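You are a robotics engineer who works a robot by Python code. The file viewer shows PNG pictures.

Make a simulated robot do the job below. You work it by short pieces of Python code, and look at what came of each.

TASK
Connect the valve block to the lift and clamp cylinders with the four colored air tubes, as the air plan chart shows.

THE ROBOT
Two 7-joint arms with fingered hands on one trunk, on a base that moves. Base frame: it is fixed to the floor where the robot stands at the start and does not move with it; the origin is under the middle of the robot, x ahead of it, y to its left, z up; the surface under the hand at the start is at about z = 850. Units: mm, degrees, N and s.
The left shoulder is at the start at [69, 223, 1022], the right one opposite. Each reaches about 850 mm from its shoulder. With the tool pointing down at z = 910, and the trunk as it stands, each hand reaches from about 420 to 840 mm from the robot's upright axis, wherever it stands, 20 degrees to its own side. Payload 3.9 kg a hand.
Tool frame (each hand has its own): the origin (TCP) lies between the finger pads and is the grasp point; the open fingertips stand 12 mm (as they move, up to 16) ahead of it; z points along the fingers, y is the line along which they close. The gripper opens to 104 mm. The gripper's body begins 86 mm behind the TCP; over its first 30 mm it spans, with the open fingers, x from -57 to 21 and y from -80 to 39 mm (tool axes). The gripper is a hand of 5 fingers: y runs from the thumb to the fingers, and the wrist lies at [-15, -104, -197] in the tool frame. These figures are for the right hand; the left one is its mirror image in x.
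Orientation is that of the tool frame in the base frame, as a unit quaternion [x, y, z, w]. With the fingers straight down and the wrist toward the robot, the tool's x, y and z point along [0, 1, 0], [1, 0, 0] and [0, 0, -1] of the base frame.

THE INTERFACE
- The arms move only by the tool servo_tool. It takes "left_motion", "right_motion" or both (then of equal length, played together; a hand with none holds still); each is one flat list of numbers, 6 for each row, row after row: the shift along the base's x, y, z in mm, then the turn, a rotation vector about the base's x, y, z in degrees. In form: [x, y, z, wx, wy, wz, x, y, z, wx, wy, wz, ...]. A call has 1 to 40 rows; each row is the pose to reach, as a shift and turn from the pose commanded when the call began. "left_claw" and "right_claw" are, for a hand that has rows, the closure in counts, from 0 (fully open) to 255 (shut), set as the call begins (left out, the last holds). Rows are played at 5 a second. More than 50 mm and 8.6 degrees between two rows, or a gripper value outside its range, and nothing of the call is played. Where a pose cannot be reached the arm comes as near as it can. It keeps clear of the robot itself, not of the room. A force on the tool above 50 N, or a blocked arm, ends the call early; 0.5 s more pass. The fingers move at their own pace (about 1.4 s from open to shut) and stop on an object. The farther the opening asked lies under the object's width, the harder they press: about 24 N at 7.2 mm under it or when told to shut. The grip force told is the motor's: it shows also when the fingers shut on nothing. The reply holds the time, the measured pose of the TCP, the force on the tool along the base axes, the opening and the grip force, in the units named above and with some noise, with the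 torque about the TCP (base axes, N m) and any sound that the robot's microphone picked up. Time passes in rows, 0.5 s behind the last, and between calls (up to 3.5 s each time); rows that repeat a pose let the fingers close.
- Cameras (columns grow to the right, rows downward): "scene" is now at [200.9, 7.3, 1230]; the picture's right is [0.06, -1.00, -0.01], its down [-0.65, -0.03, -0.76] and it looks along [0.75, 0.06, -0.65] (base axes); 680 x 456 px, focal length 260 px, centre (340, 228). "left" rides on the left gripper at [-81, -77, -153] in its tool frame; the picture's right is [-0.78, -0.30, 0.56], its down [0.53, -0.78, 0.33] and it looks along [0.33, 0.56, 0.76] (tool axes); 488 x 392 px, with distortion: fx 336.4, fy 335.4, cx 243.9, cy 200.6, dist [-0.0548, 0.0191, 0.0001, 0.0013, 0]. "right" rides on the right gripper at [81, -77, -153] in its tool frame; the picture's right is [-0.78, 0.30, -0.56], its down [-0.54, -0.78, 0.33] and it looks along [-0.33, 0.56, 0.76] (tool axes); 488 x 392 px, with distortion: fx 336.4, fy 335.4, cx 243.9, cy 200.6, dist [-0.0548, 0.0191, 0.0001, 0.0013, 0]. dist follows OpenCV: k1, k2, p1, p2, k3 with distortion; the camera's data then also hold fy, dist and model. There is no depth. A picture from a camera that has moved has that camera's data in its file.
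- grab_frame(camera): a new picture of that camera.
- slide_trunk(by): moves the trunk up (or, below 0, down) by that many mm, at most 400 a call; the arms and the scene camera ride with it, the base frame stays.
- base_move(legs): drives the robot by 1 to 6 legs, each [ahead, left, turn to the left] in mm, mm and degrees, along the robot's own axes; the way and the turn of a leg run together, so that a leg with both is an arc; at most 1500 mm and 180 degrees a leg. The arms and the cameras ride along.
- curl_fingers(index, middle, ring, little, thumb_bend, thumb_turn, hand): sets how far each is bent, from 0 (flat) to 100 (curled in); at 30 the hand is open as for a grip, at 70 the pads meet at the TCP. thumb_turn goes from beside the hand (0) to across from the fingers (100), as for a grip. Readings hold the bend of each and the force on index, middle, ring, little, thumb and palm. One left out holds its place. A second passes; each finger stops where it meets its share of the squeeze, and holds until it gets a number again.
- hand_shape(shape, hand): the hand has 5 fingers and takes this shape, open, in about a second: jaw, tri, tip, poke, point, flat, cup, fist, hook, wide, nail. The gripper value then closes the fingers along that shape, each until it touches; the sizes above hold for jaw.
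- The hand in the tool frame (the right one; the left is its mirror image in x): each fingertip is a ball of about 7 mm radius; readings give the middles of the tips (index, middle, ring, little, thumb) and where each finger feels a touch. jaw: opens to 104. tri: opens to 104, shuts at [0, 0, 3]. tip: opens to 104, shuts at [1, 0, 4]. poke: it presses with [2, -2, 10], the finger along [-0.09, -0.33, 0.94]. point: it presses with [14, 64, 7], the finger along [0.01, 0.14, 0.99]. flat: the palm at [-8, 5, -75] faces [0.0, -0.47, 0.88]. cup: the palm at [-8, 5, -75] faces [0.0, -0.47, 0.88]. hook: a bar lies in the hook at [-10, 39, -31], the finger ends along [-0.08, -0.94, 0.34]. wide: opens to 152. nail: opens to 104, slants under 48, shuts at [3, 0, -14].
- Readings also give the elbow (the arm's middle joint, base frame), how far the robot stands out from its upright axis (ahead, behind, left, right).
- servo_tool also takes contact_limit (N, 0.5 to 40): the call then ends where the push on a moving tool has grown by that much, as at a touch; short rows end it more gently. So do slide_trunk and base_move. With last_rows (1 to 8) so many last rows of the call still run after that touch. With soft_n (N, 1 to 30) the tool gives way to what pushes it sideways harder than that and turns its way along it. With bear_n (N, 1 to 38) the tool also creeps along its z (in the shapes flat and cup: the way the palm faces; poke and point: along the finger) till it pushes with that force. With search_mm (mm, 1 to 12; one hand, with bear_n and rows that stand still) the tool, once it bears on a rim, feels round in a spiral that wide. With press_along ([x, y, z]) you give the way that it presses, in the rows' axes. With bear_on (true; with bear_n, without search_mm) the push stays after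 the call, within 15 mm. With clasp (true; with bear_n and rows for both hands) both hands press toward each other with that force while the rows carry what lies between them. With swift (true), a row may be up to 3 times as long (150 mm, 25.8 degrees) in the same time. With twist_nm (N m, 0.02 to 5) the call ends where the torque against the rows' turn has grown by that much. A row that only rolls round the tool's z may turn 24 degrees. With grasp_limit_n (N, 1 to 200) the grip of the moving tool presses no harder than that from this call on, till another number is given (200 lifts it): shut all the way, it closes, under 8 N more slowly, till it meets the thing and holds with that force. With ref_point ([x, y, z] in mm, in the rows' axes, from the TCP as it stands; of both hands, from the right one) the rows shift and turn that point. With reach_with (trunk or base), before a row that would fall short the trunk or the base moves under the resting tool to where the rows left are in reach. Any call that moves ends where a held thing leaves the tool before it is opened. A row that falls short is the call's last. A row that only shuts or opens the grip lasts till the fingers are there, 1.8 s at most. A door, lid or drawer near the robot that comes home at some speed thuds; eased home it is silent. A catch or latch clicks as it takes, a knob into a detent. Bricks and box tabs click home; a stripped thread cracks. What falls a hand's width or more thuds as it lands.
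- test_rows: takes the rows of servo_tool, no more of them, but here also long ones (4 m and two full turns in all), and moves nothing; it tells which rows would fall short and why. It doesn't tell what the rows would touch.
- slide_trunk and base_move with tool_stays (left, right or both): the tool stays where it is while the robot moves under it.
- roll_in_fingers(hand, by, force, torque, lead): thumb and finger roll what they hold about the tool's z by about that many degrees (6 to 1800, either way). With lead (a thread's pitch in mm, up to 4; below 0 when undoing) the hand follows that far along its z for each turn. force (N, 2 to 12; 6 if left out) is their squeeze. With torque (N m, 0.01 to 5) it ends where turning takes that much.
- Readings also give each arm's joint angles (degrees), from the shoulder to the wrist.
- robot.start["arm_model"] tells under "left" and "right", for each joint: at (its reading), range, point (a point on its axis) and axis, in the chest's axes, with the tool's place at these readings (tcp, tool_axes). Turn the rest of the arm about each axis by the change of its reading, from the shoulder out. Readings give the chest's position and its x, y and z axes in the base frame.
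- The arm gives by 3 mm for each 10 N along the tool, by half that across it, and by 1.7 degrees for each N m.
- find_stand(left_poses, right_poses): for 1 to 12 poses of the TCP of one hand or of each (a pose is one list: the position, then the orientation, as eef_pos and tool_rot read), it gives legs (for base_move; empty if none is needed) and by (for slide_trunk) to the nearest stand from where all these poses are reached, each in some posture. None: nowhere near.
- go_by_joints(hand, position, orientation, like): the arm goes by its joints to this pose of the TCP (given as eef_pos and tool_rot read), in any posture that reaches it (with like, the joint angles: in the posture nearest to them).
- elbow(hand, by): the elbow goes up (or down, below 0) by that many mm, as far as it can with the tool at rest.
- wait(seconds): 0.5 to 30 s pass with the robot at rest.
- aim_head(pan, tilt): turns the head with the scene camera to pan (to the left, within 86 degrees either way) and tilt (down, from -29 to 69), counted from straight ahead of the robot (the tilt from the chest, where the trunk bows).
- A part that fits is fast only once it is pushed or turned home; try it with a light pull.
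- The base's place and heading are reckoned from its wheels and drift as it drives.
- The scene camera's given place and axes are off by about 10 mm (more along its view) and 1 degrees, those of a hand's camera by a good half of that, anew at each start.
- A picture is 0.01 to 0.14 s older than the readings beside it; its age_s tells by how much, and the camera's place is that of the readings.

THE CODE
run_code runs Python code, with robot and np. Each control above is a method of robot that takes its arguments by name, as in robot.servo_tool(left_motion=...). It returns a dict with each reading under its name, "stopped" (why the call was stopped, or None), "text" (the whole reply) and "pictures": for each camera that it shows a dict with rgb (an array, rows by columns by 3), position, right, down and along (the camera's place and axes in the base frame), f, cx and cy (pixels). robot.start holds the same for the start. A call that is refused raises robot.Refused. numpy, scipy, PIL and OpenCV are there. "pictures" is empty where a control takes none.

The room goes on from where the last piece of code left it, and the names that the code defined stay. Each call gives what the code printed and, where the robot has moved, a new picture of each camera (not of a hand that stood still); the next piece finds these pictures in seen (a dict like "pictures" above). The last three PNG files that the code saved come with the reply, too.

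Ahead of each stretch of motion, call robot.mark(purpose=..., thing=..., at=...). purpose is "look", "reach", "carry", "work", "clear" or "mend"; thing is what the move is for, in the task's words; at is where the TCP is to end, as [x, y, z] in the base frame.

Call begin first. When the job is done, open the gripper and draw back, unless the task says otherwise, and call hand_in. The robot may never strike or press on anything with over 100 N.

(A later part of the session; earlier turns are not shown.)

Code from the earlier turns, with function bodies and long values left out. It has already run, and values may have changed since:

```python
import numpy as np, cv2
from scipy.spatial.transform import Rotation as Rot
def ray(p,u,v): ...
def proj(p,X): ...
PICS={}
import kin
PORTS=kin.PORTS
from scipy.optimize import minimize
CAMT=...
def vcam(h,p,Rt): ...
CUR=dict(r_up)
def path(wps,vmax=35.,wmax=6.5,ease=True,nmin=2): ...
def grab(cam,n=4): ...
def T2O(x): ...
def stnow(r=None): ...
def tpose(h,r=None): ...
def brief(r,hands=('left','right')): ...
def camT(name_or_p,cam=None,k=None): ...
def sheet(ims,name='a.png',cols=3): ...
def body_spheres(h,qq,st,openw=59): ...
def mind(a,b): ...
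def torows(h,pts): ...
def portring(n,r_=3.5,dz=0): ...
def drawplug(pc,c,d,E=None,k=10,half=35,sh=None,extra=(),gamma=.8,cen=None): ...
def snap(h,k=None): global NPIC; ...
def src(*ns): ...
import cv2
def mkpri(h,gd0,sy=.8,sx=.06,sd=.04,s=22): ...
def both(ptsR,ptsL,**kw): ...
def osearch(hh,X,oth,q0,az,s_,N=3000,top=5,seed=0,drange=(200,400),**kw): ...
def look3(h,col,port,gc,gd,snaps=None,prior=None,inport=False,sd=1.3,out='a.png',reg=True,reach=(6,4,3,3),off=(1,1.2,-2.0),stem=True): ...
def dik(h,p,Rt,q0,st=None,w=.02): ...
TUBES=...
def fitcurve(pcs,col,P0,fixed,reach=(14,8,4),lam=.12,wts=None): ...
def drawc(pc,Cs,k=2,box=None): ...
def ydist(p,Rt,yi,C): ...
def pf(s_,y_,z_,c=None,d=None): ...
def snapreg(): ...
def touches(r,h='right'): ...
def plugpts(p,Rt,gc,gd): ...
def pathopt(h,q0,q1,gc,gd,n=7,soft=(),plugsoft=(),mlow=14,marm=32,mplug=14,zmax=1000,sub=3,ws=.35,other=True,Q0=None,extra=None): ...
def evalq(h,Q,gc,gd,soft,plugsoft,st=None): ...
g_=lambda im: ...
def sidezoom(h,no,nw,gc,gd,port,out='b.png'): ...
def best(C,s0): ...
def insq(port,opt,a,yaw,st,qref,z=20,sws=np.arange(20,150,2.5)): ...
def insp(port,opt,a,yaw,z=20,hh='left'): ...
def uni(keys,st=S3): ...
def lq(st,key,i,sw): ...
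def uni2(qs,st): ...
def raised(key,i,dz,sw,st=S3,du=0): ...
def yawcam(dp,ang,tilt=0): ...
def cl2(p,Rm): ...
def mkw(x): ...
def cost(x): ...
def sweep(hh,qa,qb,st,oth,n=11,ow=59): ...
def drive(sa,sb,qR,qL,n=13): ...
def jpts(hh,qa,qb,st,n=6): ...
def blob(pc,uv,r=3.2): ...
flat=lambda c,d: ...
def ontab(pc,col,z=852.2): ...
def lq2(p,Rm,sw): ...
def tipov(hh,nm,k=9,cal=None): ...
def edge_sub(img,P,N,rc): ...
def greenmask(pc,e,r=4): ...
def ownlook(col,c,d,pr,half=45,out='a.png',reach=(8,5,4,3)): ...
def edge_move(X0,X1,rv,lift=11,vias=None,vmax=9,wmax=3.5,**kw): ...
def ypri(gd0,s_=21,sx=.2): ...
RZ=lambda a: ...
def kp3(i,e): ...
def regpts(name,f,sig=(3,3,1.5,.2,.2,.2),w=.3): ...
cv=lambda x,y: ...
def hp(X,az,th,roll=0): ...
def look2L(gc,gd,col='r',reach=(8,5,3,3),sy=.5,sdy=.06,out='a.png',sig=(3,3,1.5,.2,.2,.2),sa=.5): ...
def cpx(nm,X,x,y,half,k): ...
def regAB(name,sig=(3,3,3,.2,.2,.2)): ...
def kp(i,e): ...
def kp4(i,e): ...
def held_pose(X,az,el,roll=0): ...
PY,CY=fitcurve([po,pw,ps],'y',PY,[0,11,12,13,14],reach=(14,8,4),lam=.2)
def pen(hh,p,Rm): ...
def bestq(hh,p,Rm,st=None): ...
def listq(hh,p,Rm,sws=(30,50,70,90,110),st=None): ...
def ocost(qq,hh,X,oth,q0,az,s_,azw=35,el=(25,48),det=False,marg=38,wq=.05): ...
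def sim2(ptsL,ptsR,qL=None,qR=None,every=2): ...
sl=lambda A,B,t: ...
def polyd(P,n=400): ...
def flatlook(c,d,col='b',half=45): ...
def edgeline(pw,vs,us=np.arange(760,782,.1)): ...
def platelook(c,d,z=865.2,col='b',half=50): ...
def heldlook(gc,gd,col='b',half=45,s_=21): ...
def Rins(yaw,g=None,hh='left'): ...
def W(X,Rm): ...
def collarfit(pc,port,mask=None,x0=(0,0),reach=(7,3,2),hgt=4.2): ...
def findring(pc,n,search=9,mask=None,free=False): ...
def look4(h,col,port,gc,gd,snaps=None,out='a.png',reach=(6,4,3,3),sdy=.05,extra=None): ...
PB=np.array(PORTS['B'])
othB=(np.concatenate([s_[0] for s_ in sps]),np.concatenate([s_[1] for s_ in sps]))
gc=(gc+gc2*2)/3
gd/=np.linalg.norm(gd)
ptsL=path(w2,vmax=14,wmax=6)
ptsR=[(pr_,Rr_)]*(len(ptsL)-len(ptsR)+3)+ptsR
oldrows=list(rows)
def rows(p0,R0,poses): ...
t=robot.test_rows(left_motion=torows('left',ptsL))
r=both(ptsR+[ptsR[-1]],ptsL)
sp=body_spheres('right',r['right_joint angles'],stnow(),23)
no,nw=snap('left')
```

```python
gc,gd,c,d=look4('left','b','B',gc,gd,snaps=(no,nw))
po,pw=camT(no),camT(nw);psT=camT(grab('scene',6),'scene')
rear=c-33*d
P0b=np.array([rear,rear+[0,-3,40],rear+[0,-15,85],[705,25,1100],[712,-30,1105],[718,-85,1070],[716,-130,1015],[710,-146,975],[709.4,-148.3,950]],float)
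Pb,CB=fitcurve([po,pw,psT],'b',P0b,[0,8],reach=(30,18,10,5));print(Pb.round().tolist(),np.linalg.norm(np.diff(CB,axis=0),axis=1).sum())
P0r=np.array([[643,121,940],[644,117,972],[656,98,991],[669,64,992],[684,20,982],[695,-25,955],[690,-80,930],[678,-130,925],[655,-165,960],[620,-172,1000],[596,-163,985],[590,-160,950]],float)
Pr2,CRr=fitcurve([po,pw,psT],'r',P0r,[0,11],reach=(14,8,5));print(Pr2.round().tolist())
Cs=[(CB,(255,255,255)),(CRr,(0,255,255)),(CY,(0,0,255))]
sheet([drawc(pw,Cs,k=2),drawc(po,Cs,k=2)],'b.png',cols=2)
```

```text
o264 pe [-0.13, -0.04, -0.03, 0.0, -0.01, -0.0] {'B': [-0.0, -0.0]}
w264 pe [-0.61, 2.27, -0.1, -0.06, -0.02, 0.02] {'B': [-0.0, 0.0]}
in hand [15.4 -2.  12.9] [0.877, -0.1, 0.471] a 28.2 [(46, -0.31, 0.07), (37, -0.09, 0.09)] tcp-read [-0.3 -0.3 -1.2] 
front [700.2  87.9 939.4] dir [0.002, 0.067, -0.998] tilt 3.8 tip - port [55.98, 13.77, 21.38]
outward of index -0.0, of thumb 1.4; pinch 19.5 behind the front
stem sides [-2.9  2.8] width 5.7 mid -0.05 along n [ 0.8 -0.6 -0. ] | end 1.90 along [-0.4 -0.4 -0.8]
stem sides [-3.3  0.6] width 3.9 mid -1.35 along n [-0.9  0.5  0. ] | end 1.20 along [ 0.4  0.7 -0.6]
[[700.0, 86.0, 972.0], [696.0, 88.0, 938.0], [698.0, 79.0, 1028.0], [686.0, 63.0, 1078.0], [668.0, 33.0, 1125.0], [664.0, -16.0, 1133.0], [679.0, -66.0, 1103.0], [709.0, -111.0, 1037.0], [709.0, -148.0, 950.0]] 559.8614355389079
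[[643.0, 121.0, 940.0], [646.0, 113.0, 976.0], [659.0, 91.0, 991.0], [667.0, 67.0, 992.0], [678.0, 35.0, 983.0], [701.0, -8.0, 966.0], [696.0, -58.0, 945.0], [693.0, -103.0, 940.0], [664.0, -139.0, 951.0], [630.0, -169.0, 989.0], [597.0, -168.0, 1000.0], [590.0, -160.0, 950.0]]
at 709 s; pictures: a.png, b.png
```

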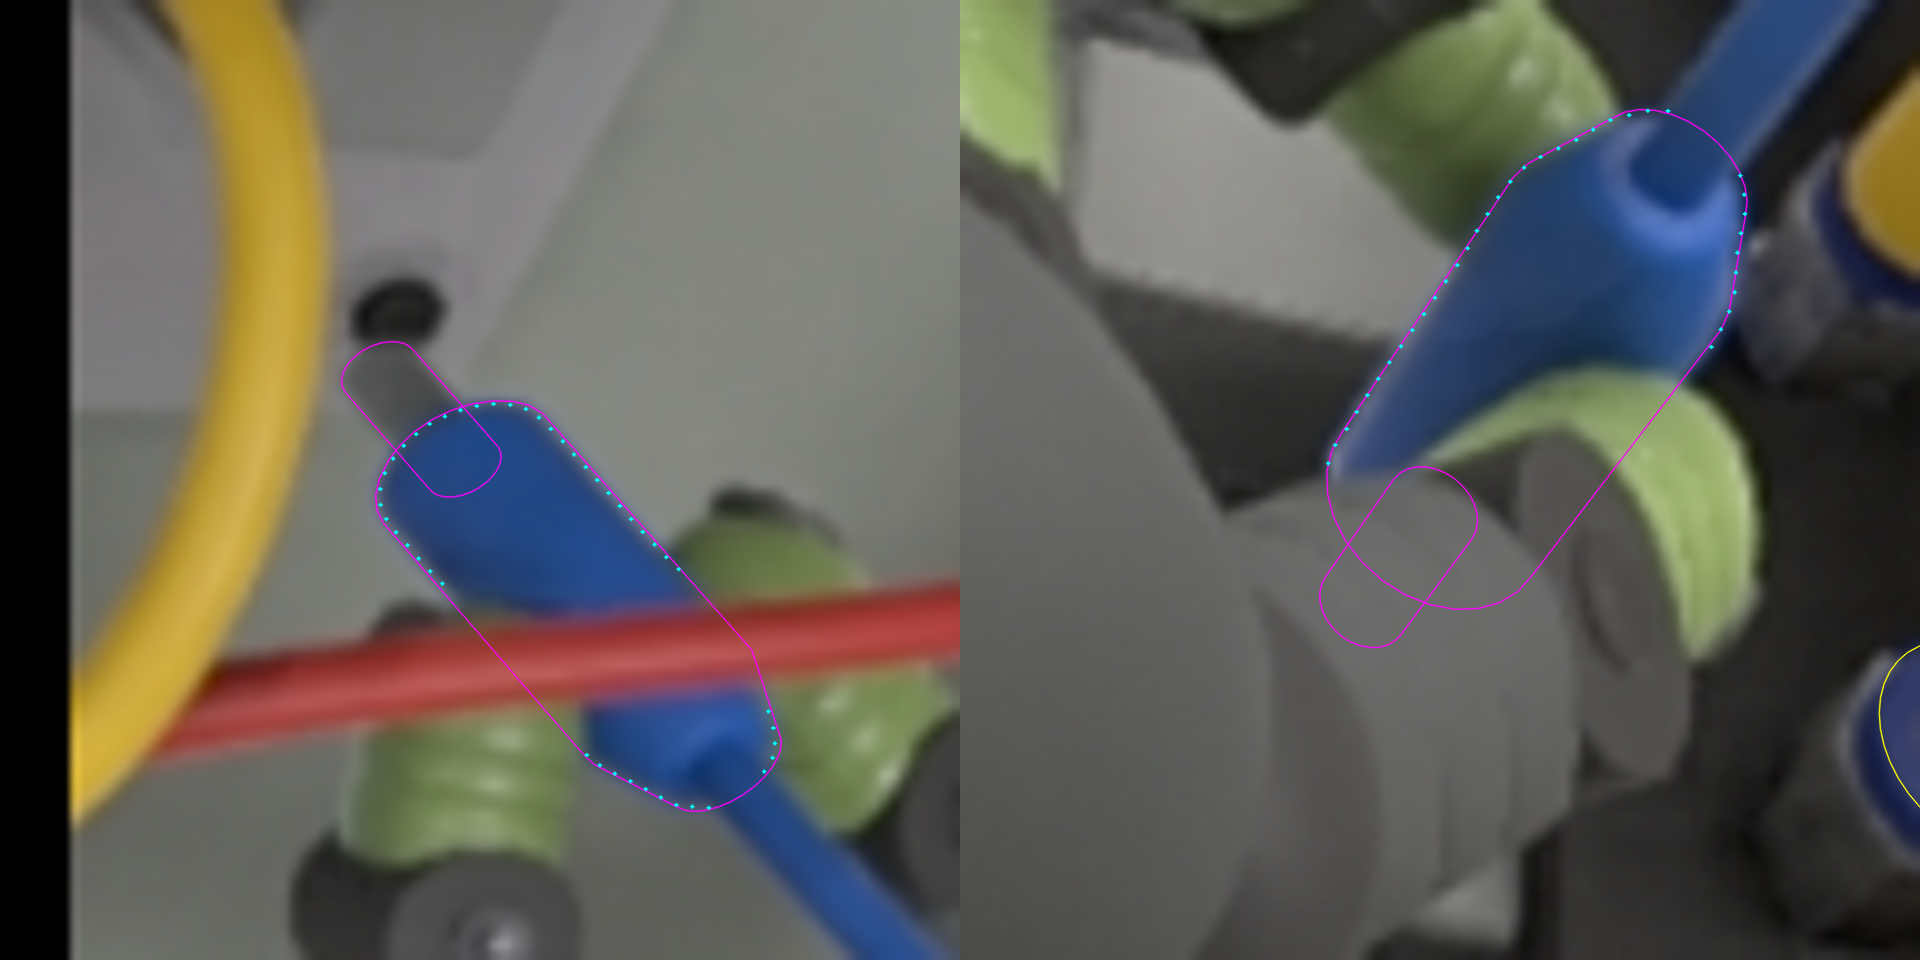

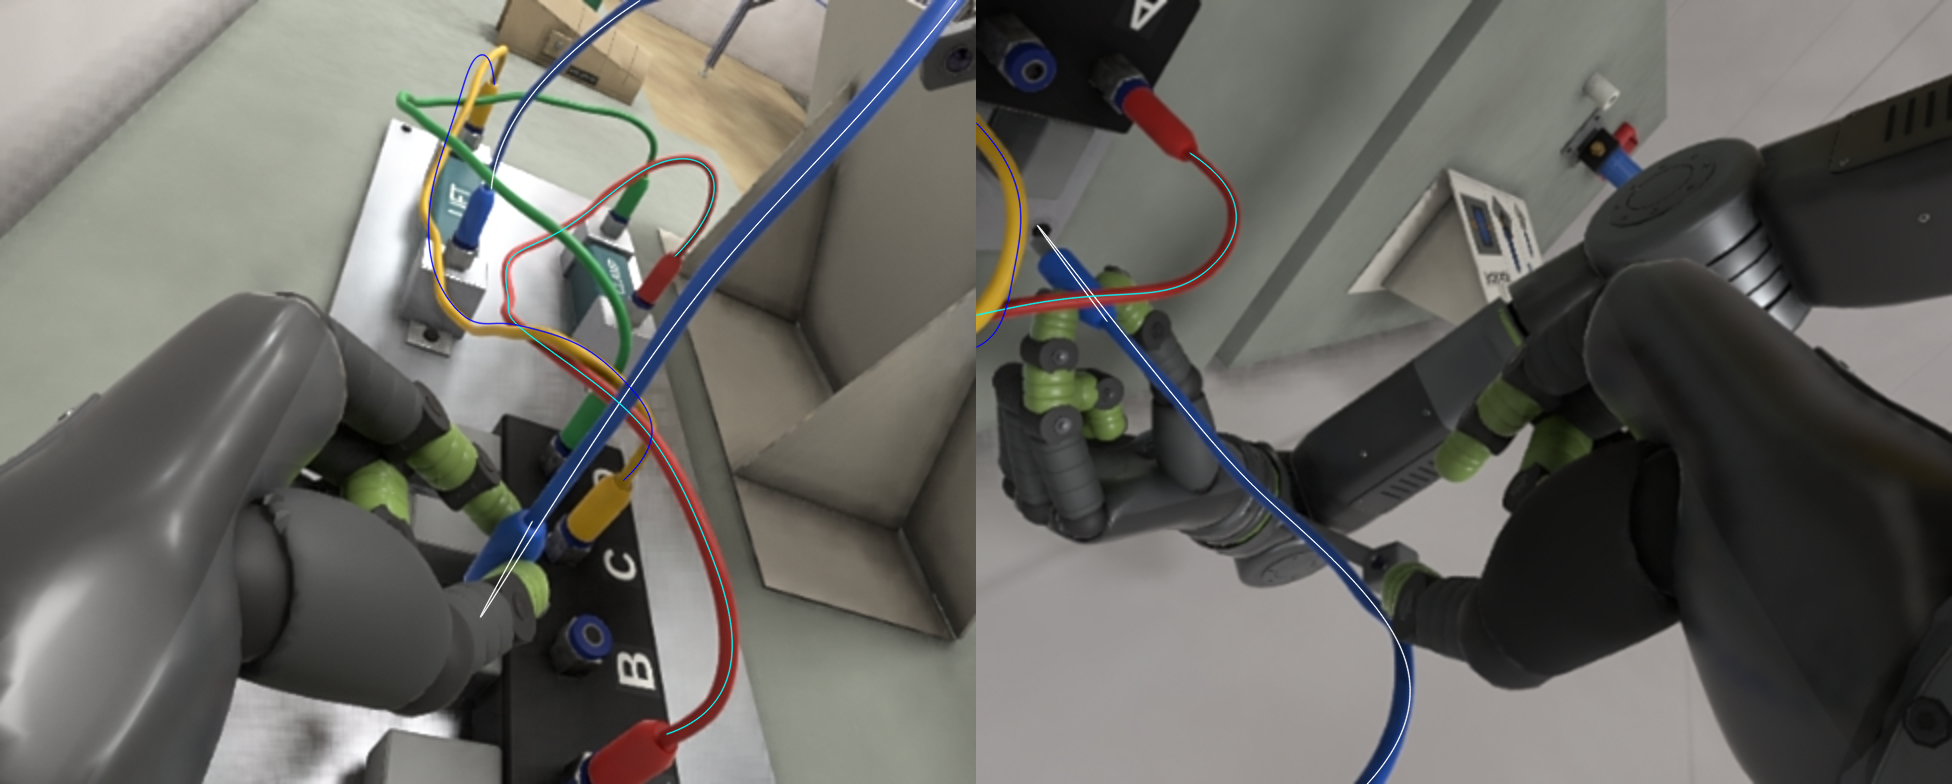

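```python
TUBES['r']=CRr[::8]
arch0=polyd([[700,86,972],[698,79,1028],[686,63,1078],[668,33,1125],[664,-16,1133],[679,-66,1103],[709,-111,1037],[709,-148,950]],50)
wgt=np.linspace(1,0,50)[:,None]
archs=[arch0+wgt*np.array(s_) for s_ in ([-28,-6,-5],[-56,-12,-10],[-70,-12,-10],[-56,-12,-35])]
ALLT=np.concatenate([TUBES[k][::2] for k in 'ryg']+archs)
qR0=np.array(CUR['right_joint angles']);stn=stnow();sp=body_spheres('right',qR0,stn,24)
print([round(mind(sp,(a_,np.full(50,3.)))) for a_ in [arch0]+archs])
res=osearch('right',[PB,PB+[0,0,52]],othB,qR0,-125,stn,N=6000,top=8,drange=(230,400),azw=25,el=(22,46),wq=.12)
for x0 in (qR0+[8,3,-8,12,0,-10,0],qR0+[0,0,0,15,-30,10,0],qR0+[5,5,0,15,0,0,-40]):
    f_=lambda x:ocost(x,'right',[PB,PB+[0,0,52]],othB,qR0,-125,stn,azw=25,el=(22,46),wq=.25)
    o=minimize(f_,x0,method='BFGS',options=dict(maxiter=80));ocost(o.x,'right',[PB,PB+[0,0,52]],othB,qR0,-125,stn,azw=25,el=(22,46),wq=.25,det=True)
```

```text
[0, -9, -5, -6, 8]
 q [87.7, -15.4, -94.5, 80.6, -65.6, 27.6, 35.5] tcp [ 603.4   80.8 1126.3] cam [ 555.7 -102.5 1132. ] 
    px [[26, 25], [56, 80]] dist 300 el 49 az -117 clear 33 71 25 64 cost 104
 q [84.8, -13.9, -89.2, 79.1, -64.3, 35.5, 30.5] tcp [ 603.3   69.  1137.8] cam [ 565.  -116.5 1143.9] 
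    px [[26, 26], [56, 77]] dist 315 el 49 az -112 clear 35 83 28 77 cost 110
 q [99.5, -15.3, -98.6, 87.5, -80.9, 21.5, 64.0] tcp [ 597.4   73.3 1149.5] cam [ 526.6 -101.7 1166.5] 
    px [[44, 27], [67, 74]] dist 335 el 51 az -124 clear 34 62 44 51 cost 122
 q [107.0, -15.0, -102.4, 87.1, -49.2, 26.8, 49.5] tcp [ 567.2   58.5 1134.5] cam [ 506.7 -116.  1176.5] 
    px [[27, 139], [53, 176]] dist 358 el 49 az -126 clear 33 65 37 39 cost 125
 q [94.2, -15.1, -93.3, 96.9, -85.5, 46.9, 54.1] tcp [ 505.5   70.3 1097.3] cam [ 487.3 -100.3 1177.7] 
    px [[28, 168], [30, 209]] dist 359 el 49 az -132 clear 33 60 94 25 cost 127
 q [1.5, -15.1, -74.7, 94.5, -15.4, -23.4, 147.3] tcp [ 508.4  142.2 1061.4] cam [ 413.6  -15.3 1107.3] 
    px [[366, 30], [311, 34]] dist 318 el 39 az -159 clear 33 45 103 15 cost 132
 q [93.0, -15.1, -115.6, 62.7, -37.4, 61.7, -96.9] tcp [ 534.   -41.5 1006.9] cam [ 650.9 -114.6 1136.8] 
    px [[73, 95], [27, 121]] dist 298 el 50 az -88 clear 32 130 29 157 cost 137
 q [89.0, -16.1, -109.2, 59.5, -50.8, 68.3, -42.8] tcp [567.8 -53.  986.8] cam [ 664.2 -173.3 1097.1] 
    px [[70, 283], [65, 342]] dist 313 el 37 az -85 clear 32 108 25 172 cost 140
 q [32.1, -15.3, -102.9, 100.1, -20.4, -57.2, -134.0] tcp [ 482.2  139.9 1024. ] cam [ 387.9  -18.6 1067.6] 
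    px [[160, 28], [113, 63]] dist 317 el 30 az -160 clear 36 76 142 15 cost 140
 q [89.6, -15.5, -96.2, 81.4, -66.2, 25.1, 38.9] tcp [ 604.    80.6 1126.4] cam [ 551.3 -101.3 1132.5] 
    px [[27, 27], [58, 81]] dist 301 el 49 az -118 clear 33 69 25 60 cost 105
 q [87.7, -15.4, -94.4, 80.7, -66.8, 27.7, 36.9] tcp [ 603.4   80.8 1126. ] cam [ 554.7 -102.2 1132.7] 
    px [[27, 27], [57, 81]] dist 300 el 49 az -117 clear 33 71 25 64 cost 105
 q [90.2, -15.6, -96.8, 81.5, -65.3, 24.4, 38.7] tcp [ 604.1   80.8 1126.2] cam [ 550.9 -101.  1132.3] 
    px [[27, 27], [58, 81]] dist 301 el 49 az -118 clear 33 69 25 60 cost 105
at 709 s; pictures: none, as the robot has not moved
```

```python
_,_,_,pO4,RO4=kin.fk('right',np.array([90.2,-15.0,-96.5,81.8,-65.3,24.4,38.7]),stn)
pc_=vcam('right',pO4,RO4);w0=ray(pc_,*proj(pc_,PB)[0])[1];w1=ray(pc_,33,31)[1];dR=Rot.align_vectors([w0],[w1])[0].as_matrix()
cam=pc_['position']+[0,0,1];RO4=dR@RO4;pO4=cam-RO4@CAMT['right'][0];print(pO4,cam,proj(vcam('right',pO4,RO4),np.array([PB,PB+[0,0,50]])))
pin=gc-19.5*gd;off=np.array([-.3,-.3,-1.2])
gdx=gd*[1,.7,1];gdx/=np.linalg.norm(gdx);RB=Rins(190,gdx)
p_,R_=tpose('left');pr_,Rr_=tpose('right')
ptsL=[(p_,R_)]*3+path([(p_,R_),W([674,80,955]-off,sl(R_,RB,.6)),W(PB+[0,0,10+11+19.5]-off,RB)],vmax=7,wmax=2.5)
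ptsR=path([(pr_,Rr_),(pO4,RO4)],vmax=10,wmax=4)
print(len(ptsL),len(ptsR));sim2(ptsL,ptsR,every=1)
sp=body_spheres('right',dik('right',pO4,RO4,qR0),stn,24);print([round(mind(sp,(a_,np.full(50,3.)))) for a_ in [arch0]+archs])
```

```text
[ 605.    76.7 1127.6] [ 551.3 -104.9 1134.9] [[32.4 30. ]
 [61.4 80.8]]
14 7
L xyz q sw big low soft | R xyz q big soft gap
[704, 88, 960] [30, 57, -22, 42, 125, -104, -41] [68, 68, 53, 45] | [641, 59, 1112] [84, -15, -95, 75, -61, 23, 41] [43, 95, 123]
[704, 88, 960] [30, 57, -22, 42, 125, -104, -41] [68, 68, 53, 45] | [635, 62, 1115] [85, -15, -95, 76, -61, 23, 41] [41, 100, 117]
[704, 88, 960] [30, 57, -22, 42, 125, -104, -41] [68, 68, 53, 45] | [628, 66, 1118] [87, -15, -96, 78, -62, 24, 40] [38, 106, 111]
[702, 88, 960] [30, 57, -22, 43, 125, -104, -41] [68, 69, 51, 43] | [620, 69, 1121] [88, -15, -96, 79, -63, 24, 40] [37, 113, 104]
[697, 86, 960] [30, 57, -22, 43, 125, -105, -42] [68, 69, 47, 39] | [613, 73, 1124] [89, -15, -96, 80, -64, 24, 39] [36, 120, 98]
[691, 84, 959] [30, 56, -22, 44, 125, -106, -42] [68, 70, 43, 35] | [608, 75, 1126] [90, -15, -97, 81, -64, 25, 39] [34, 125, 93]
[685, 83, 958] [30, 56, -23, 44, 124, -107, -43] [68, 70, 38, 30] | [605, 77, 1128] [91, -15, -97, 82, -65, 25, 39] [33, 128, 91]
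[679, 81, 957] [30, 56, -23, 45, 124, -108, -43] [68, 71, 34, 26] | [605, 77, 1128] [91, -15, -97, 82, -65, 25, 39] [33, 128, 90]
[673, 80, 955] [29, 56, -23, 47, 125, -108, -43] [69, 74, 30, 22] | [605, 77, 1128] [91, -15, -97, 82, -65, 25, 39] [33, 128, 92]
[667, 79, 954] [28, 56, -23, 48, 125, -108, -43] [69, 77, 26, 17] | [605, 77, 1128] [91, -15, -97, 82, -65, 25, 39] [33, 128, 94]
[661, 78, 953] [27, 56, -23, 49, 125, -108, -43] [70, 81, 22, 13] | [605, 77, 1128] [91, -15, -97, 82, -65, 25, 39] [33, 128, 95]
[655, 77, 951] [26, 56, -23, 51, 125, -108, -43] [70, 84, 19, 9] | [605, 77, 1128] [91, -15, -97, 82, -65, 25, 39] [33, 128, 97]
[651, 76, 950] [25, 56, -23, 52, 125, -108, -44] [71, 86, 17, 4] | [605, 77, 1128] [91, -15, -97, 82, -65, 25, 39] [33, 128, 98]
[649, 76, 949] [25, 56, -23, 52, 126, -108, -44] [71, 87, 15, 3] | [605, 77, 1128] [91, -15, -97, 82, -65, 25, 39] [33, 128, 98]
[649, 76, 949] [25, 56, -23, 52, 126, -108, -44] [71, 87, 15, 3] | [605, 77, 1128] [91, -15, -97, 82, -65, 25, 39] [33, 128, 98]
[46, 36, 29, 25, 40]
at 709 s; pictures: none, as the robot has not moved
```

```python
r=robot.elbow(hand='left',by=36);brief(r,['left'])
RB=Rins(191,gdx)
p_,R_=tpose('left');pr_,Rr_=tpose('right')
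ptsL=[(p_,R_)]*2+path([(p_,R_),W([674,80,955]-off,sl(R_,RB,.6)),W(PB+[0,0,10+11+19.5]-off,RB)],vmax=7,wmax=2.5)
ptsR=path([(pr_,Rr_),(pO4,RO4)],vmax=10,wmax=4)
r=both(ptsR,ptsL+[ptsL[-1]])
print(r['left_fingertips'],touches(r,'left'))
sp=body_spheres('right',r['right_joint angles'],stnow(),23);print('right chart clearance',(kin.dbig(sp[0])-sp[1]).min())
no,nw=snap('left');print(no,nw)
sheet([cv2.resize(g_(PICS[n][2]['rgb']),None,fx=2,fy=2,interpolation=cv2.INTER_CUBIC) for n in (nw,no)],'b.png',cols=2)
gc,gd,c,d=look4('left','b','B',gc,gd,snaps=(no,nw))
```

```text
t 710.1 stopped: None | trunk [-384.0, 7.0] chest [ 131.9  -47.4 1269.8]
left T [703.9  88.6 960.3] F(t) [ 0.4  0.1 -0.4] Tq [0.01, -0.01, 0.0] w 9.3 gf 11.1 ff [11.0, 0.0, 0.0, 0.1, 11.0, 0.1] 
    q [38.4, 64.0, -51.0, 43.7, 145.6, -97.3, -47.1] sw 91 clear 71
  >> left_touch : [[-1.7, 6.8, 3.1], None, None, None, [-1.1, -6.8, 3.0]]
t 712.9 stopped: None | trunk [-384.0, 7.0] chest [ 131.5  -47.7 1272. ]
left T [647.9  74.9 948.4] F(t) [ 0.3 -0.  -0.1] Tq [-0.02, -0.01, -0.02] w 8.3 gf 11.2 ff [10.6, 0.1, 0.0, 0.0, 10.7, 0.0] 
    q [34.3, 63.9, -51.6, 53.2, 144.0, -99.1, -50.4] sw 93 clear 92
right T [ 603.6   75.  1128. ] F(t) [ 0.6 -0.9  0.2] Tq [0.02, -0.01, -0.01] w 27.2 gf 0.1 ff [0.0, 0.0, 0.0, 0.0, 0.0, 0.0] 
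    q [86.1, -14.5, -93.0, 82.5, -73.9, 28.4, 43.2] sw 89 clear 66
  >> left_touch : [[-1.5, 7.7, 3.7], None, None, None, [-0.8, -6.3, 3.8]]
  >> left joints allow a turn about the tool's z of : [20.0, -180.0]
  >> right joints allow a turn about the tool's z of : [90.0, -50.0]
[[-1.7, 11.6, 3.9], [8.7, -2.5, -58.0], [25.0, -3.9, -65.3], [36.7, -5.2, -71.3], [-2.5, -11.6, 2.8]] [[[-1.5, 7.7, 3.7], None, None, None, [-0.8, -6.3, 3.8]]]
right chart clearance 30.980785791514805
o265 w265
o265 pe [0.02, 0.78, 0.11, -0.04, 0.01, -0.02] {'B': [0.0, 0.0]}
w265 no ports
in hand [16.9 -5.4 16.4] [0.837, -0.137, 0.529] a 32.3 [(52, -0.02, 0.18), (17, 1.95, 1.44)] tcp-read [ 1.7 -0.1  0.5] 
front [642.6  77.6 926. ] dir [-0.083, 0.06, -0.995] tilt 5.9 tip - port [-2.53, 3.42, 8.04]
outward of index 0.9, of thumb 1.4; pinch 23.5 behind the front
stem sides [-3.   3.2] width 6.2 mid 0.10 along n [ 0.8 -0.6 -0.1] | end 0.00 along [-0.5 -0.6 -0.7]
stem sides [-0.7  1.2] width 1.9 mid 0.25 along n [-0.8  0.6  0.1] | end 1.00 along [ 0.4  0.7 -0.6]
at 715 s; pictures: scene, right, left, b.png, a.png
```

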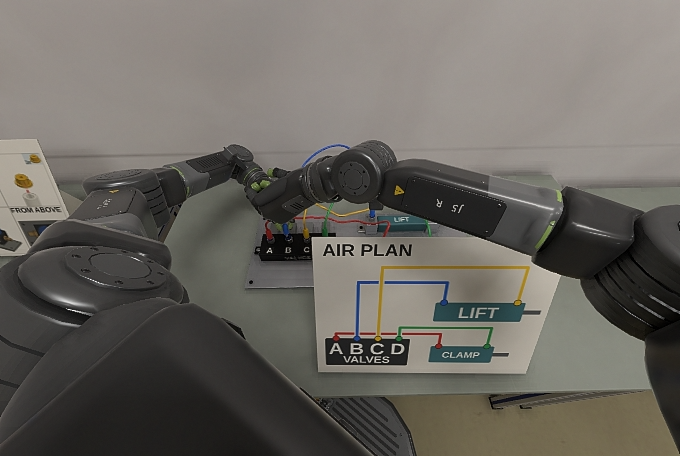

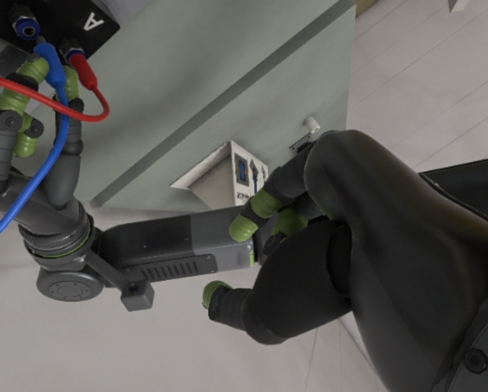

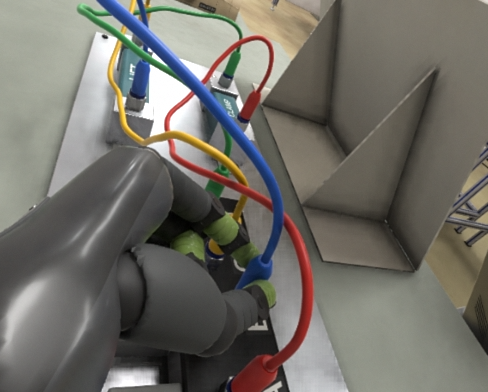

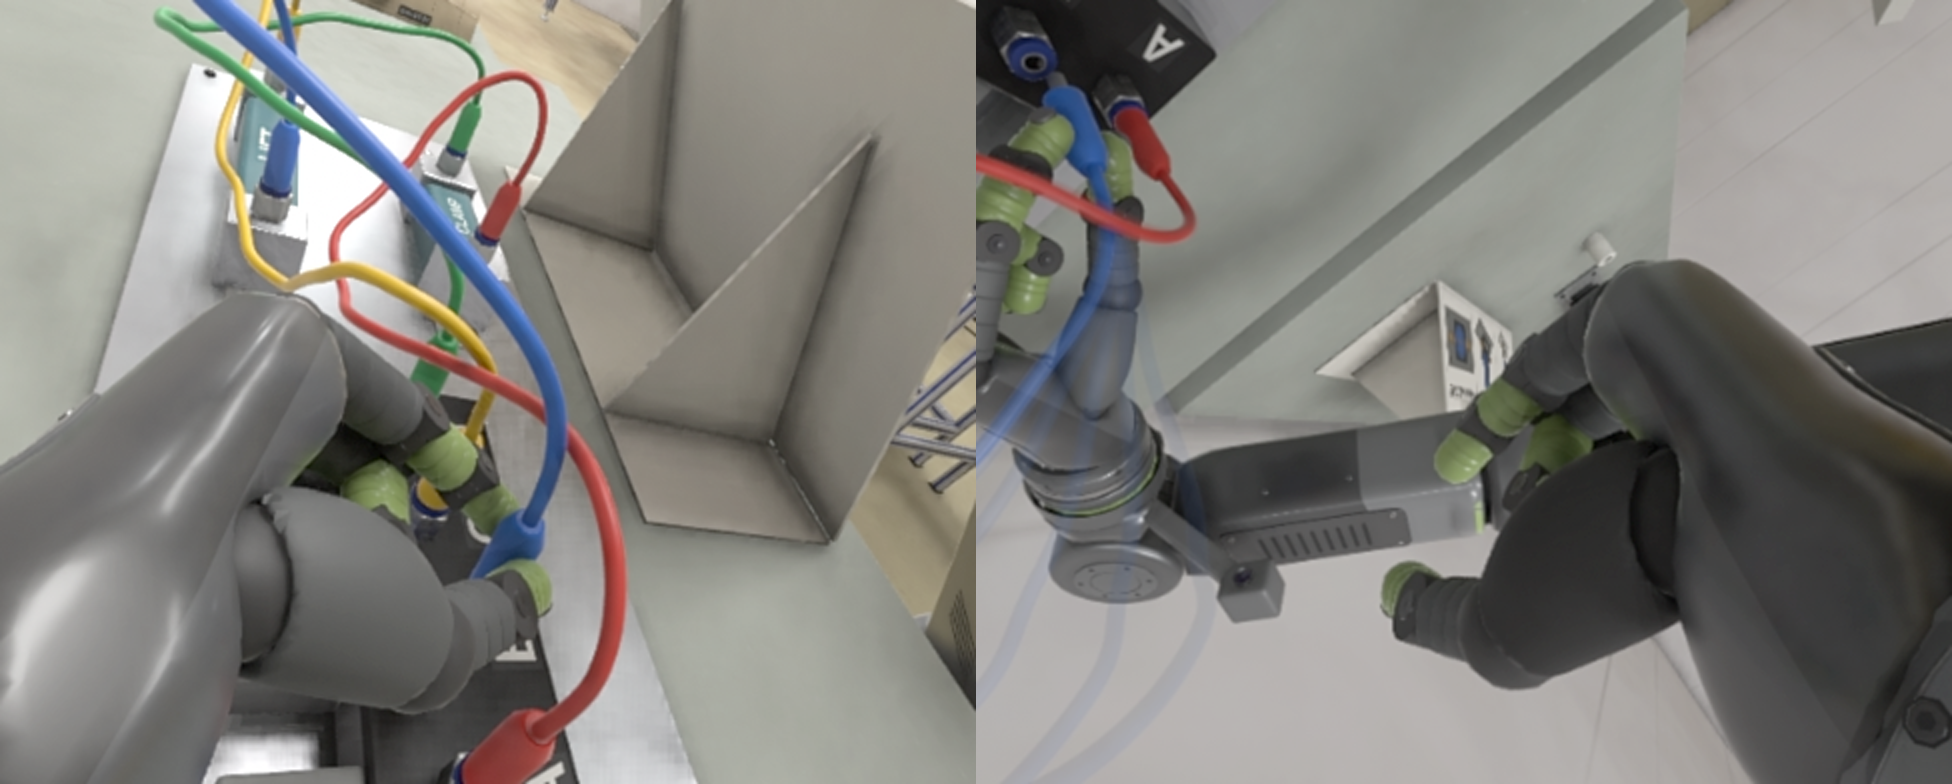

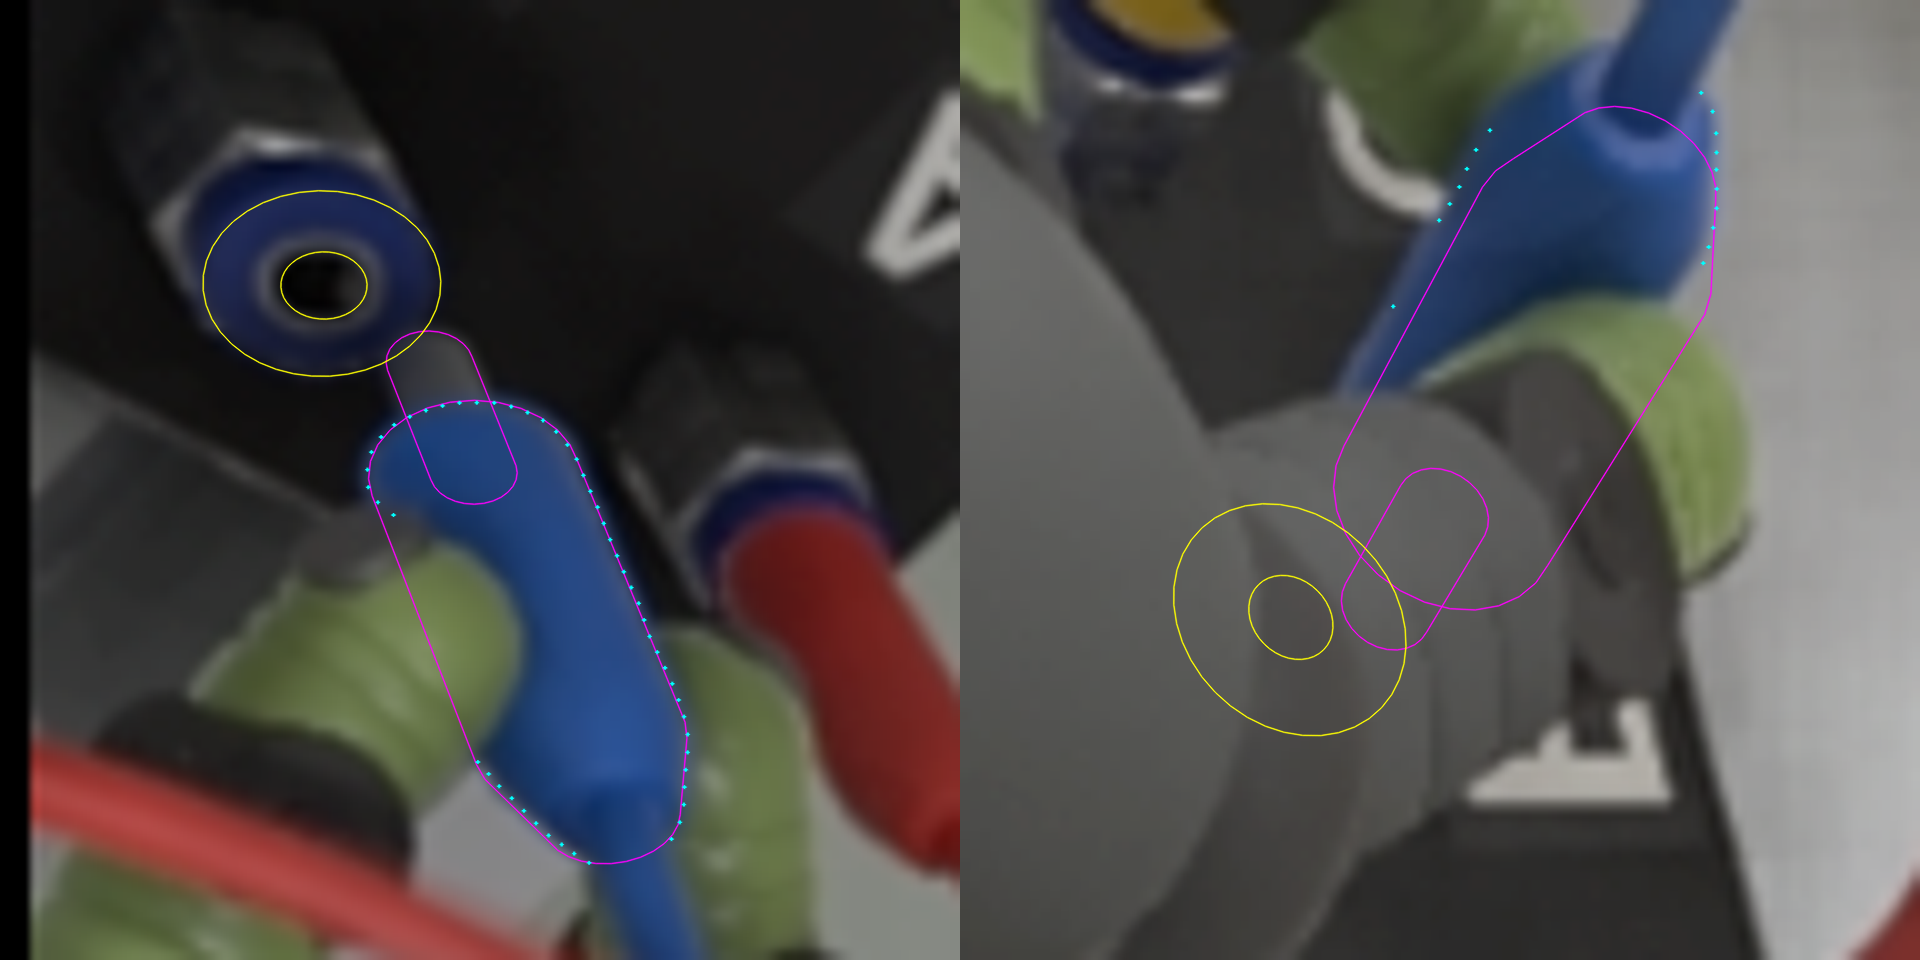

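```python
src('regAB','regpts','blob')
r=robot.wait(seconds=.5);brief(r,['left'])
no,nw=snap('left');print(no,nw)
gc0=np.array([15.4,-2.,12.9]);gd0=np.array([.87,-.12,.48])
gc,gd,c,d=look3('left','b','B',gc0,gd0,snaps=(no,nw),prior=mkpri('left',gd0,sx=.1,sd=.1),off=(-.3,-.3,-1.2))
sheet([cv2.resize(g_(PICS[n][2]['rgb']),None,fx=2,fy=2,interpolation=cv2.INTER_CUBIC) for n in (nw,no)],'b.png',cols=2)
```

```text
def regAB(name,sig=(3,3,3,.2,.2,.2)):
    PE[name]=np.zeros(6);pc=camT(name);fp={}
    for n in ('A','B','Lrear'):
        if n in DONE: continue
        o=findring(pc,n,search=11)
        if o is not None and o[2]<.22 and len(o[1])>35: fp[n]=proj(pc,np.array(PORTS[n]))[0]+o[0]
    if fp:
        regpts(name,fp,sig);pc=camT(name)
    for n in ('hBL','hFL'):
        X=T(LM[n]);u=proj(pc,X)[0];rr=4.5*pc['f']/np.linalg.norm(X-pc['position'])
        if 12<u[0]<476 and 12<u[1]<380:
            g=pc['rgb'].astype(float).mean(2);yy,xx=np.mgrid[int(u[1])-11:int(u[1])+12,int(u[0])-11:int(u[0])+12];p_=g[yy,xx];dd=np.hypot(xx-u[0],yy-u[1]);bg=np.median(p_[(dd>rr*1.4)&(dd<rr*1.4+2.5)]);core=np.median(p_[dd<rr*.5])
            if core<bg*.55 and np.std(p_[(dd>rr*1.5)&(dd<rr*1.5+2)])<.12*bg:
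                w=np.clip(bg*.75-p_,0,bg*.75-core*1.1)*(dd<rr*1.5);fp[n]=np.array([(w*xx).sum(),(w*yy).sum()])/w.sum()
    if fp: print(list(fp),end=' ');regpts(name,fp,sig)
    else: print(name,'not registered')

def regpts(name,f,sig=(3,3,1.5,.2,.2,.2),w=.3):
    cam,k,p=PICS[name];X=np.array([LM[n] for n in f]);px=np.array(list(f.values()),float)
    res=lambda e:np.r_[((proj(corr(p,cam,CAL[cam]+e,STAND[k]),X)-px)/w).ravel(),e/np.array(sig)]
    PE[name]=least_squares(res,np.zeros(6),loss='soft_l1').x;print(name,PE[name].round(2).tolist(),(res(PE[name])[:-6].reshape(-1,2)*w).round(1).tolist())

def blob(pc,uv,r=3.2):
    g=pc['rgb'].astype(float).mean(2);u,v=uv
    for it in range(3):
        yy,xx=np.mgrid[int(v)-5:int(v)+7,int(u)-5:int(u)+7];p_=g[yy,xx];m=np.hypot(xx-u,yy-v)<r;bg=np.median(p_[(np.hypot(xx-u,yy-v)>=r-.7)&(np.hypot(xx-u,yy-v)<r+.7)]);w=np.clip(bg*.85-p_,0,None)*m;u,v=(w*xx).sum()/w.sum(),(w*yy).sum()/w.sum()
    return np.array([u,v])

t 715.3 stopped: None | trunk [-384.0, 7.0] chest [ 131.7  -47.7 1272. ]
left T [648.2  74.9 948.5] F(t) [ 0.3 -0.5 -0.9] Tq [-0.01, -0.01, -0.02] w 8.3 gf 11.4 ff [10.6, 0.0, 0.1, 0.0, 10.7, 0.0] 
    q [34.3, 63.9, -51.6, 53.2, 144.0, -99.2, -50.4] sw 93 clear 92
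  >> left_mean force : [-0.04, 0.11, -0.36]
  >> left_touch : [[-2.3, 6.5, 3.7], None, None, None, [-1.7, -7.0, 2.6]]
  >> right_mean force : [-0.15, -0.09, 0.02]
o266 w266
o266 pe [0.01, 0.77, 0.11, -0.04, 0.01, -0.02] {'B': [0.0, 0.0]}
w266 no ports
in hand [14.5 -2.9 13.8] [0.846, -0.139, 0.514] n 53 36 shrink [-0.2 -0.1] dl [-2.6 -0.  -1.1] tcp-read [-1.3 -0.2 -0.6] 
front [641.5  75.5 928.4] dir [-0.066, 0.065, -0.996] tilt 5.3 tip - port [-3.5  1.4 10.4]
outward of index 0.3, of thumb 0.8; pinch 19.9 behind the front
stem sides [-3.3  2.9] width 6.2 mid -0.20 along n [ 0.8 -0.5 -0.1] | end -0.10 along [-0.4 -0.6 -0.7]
at 715 s; pictures: scene, a.png, b.png
```

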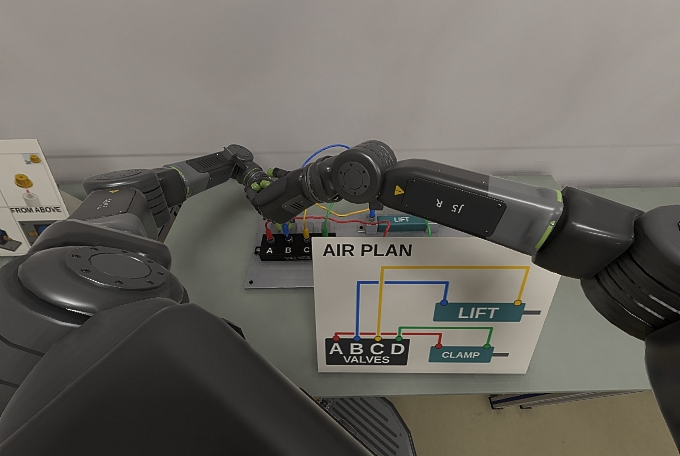

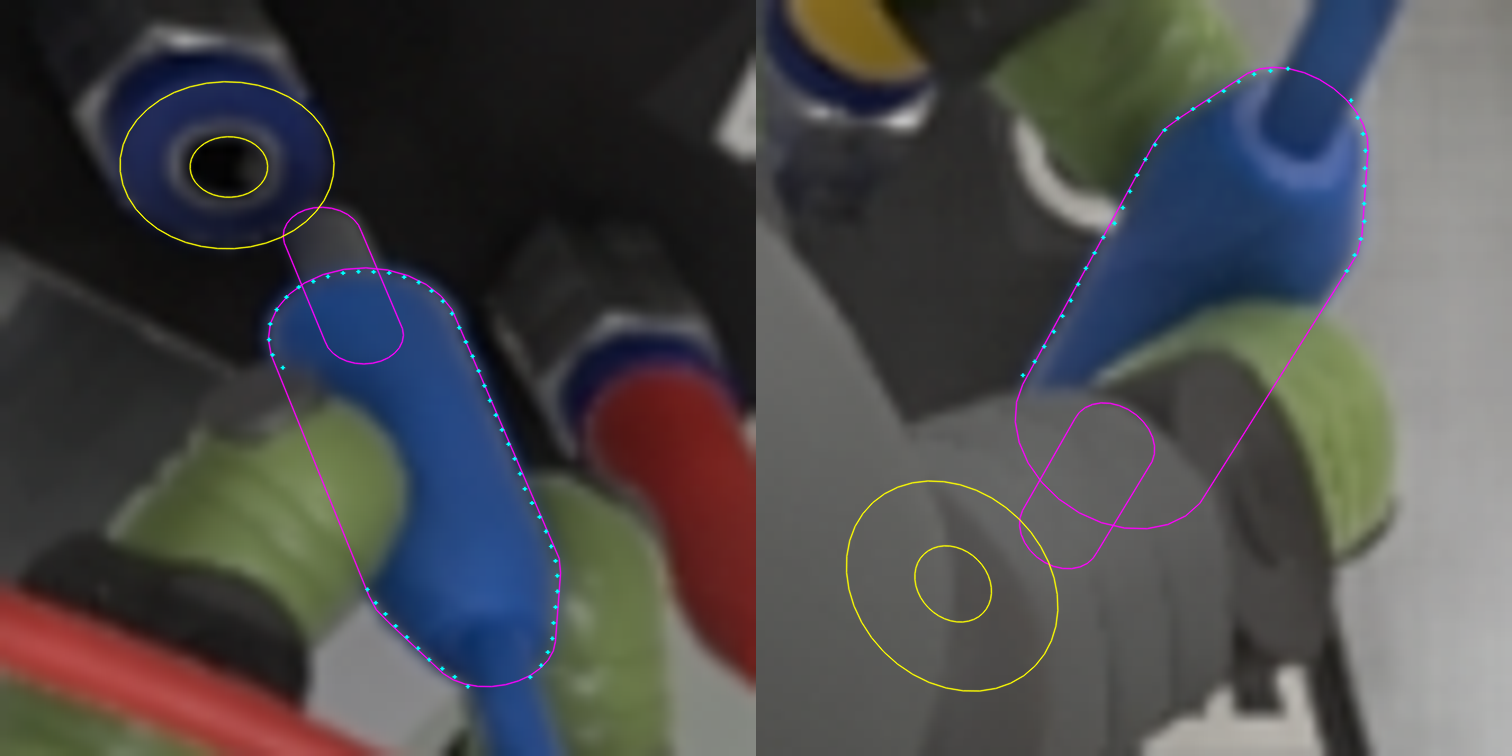

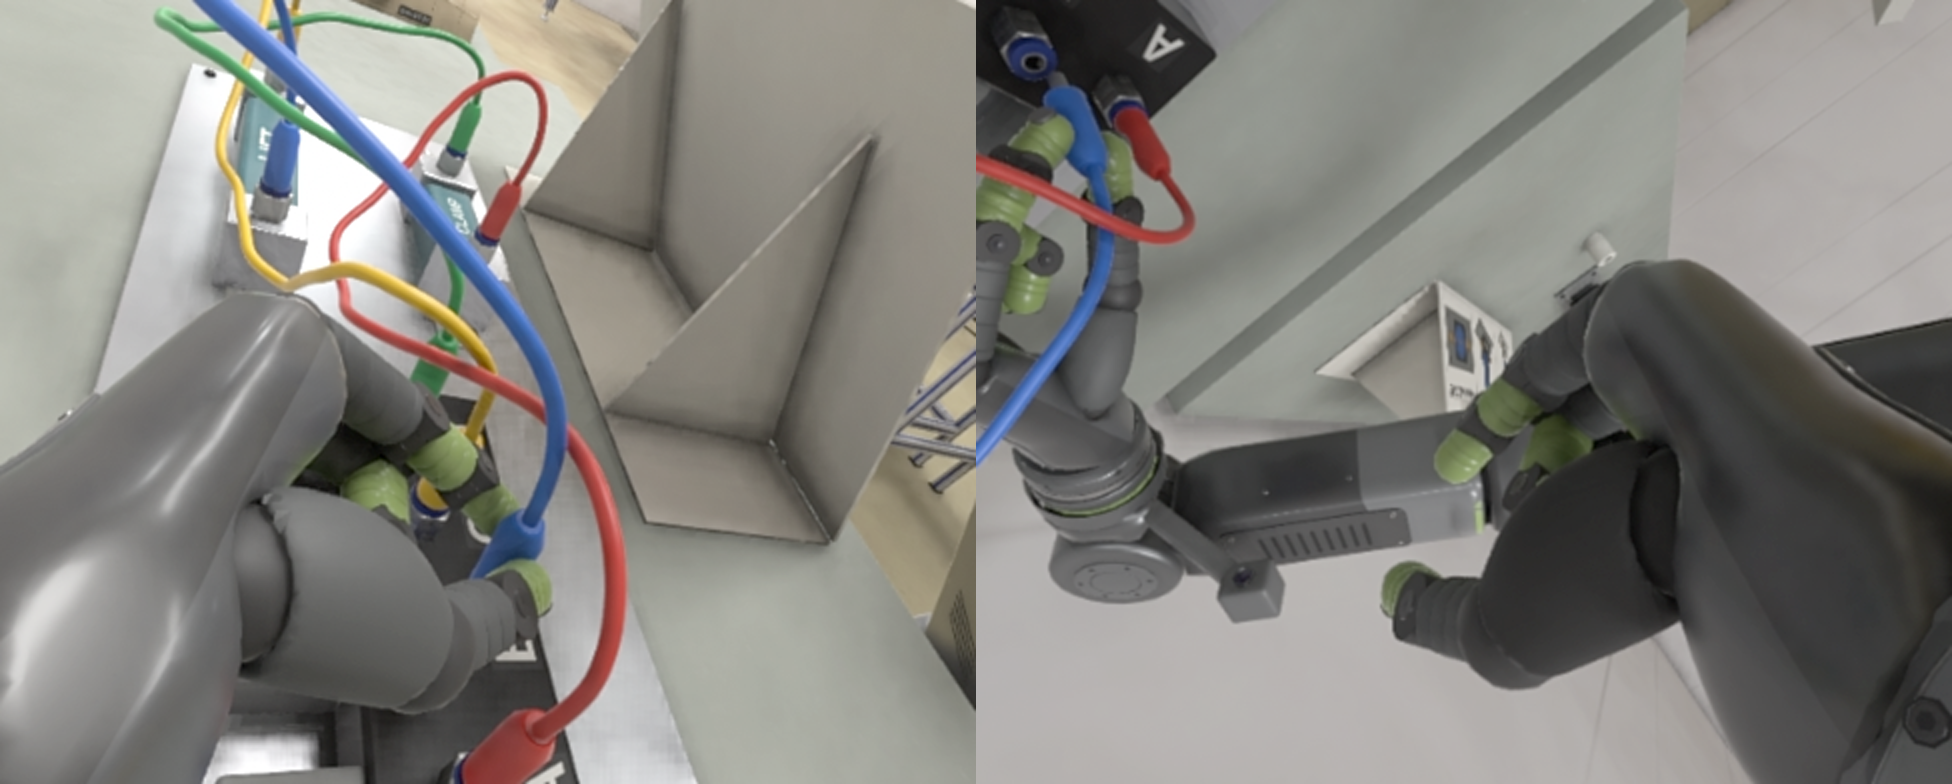

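```python
def ortho(name,z,ur=(600,680),vr=(0,140),k=6):
    pc=camT(name);us=np.arange(*ur,1/k);vs=np.arange(*vr,1/k);U,V=np.meshgrid(us,vs);px=proj(pc,np.c_[U.ravel(),V.ravel(),np.full(U.size,z)]).astype(np.float32)
    return cv2.remap(pc['rgb'],px[:,0].reshape(U.shape),px[:,1].reshape(U.shape),cv2.INTER_CUBIC)
sheet([g_(ortho(n,z)) for n,z in (('w264',892),(nw,892),('o264',892),(no,892))],'a.png',cols=4)
ims=[]
for n in ('w264',nw):
    pc=camT(n)
    for port in 'CA':
        ims.append(drawplug(pc,None,None,None,k=12,half=20,gamma=.6,cen=np.array(PORTS[port])-[0,0,2],extra=[(portring(port,7.6,dz),(255,255,0)) for dz in (0,-3.5)]))
sheet(ims,'b.png',cols=4)
```

```text
at 715 s; pictures: a.png, b.png
```

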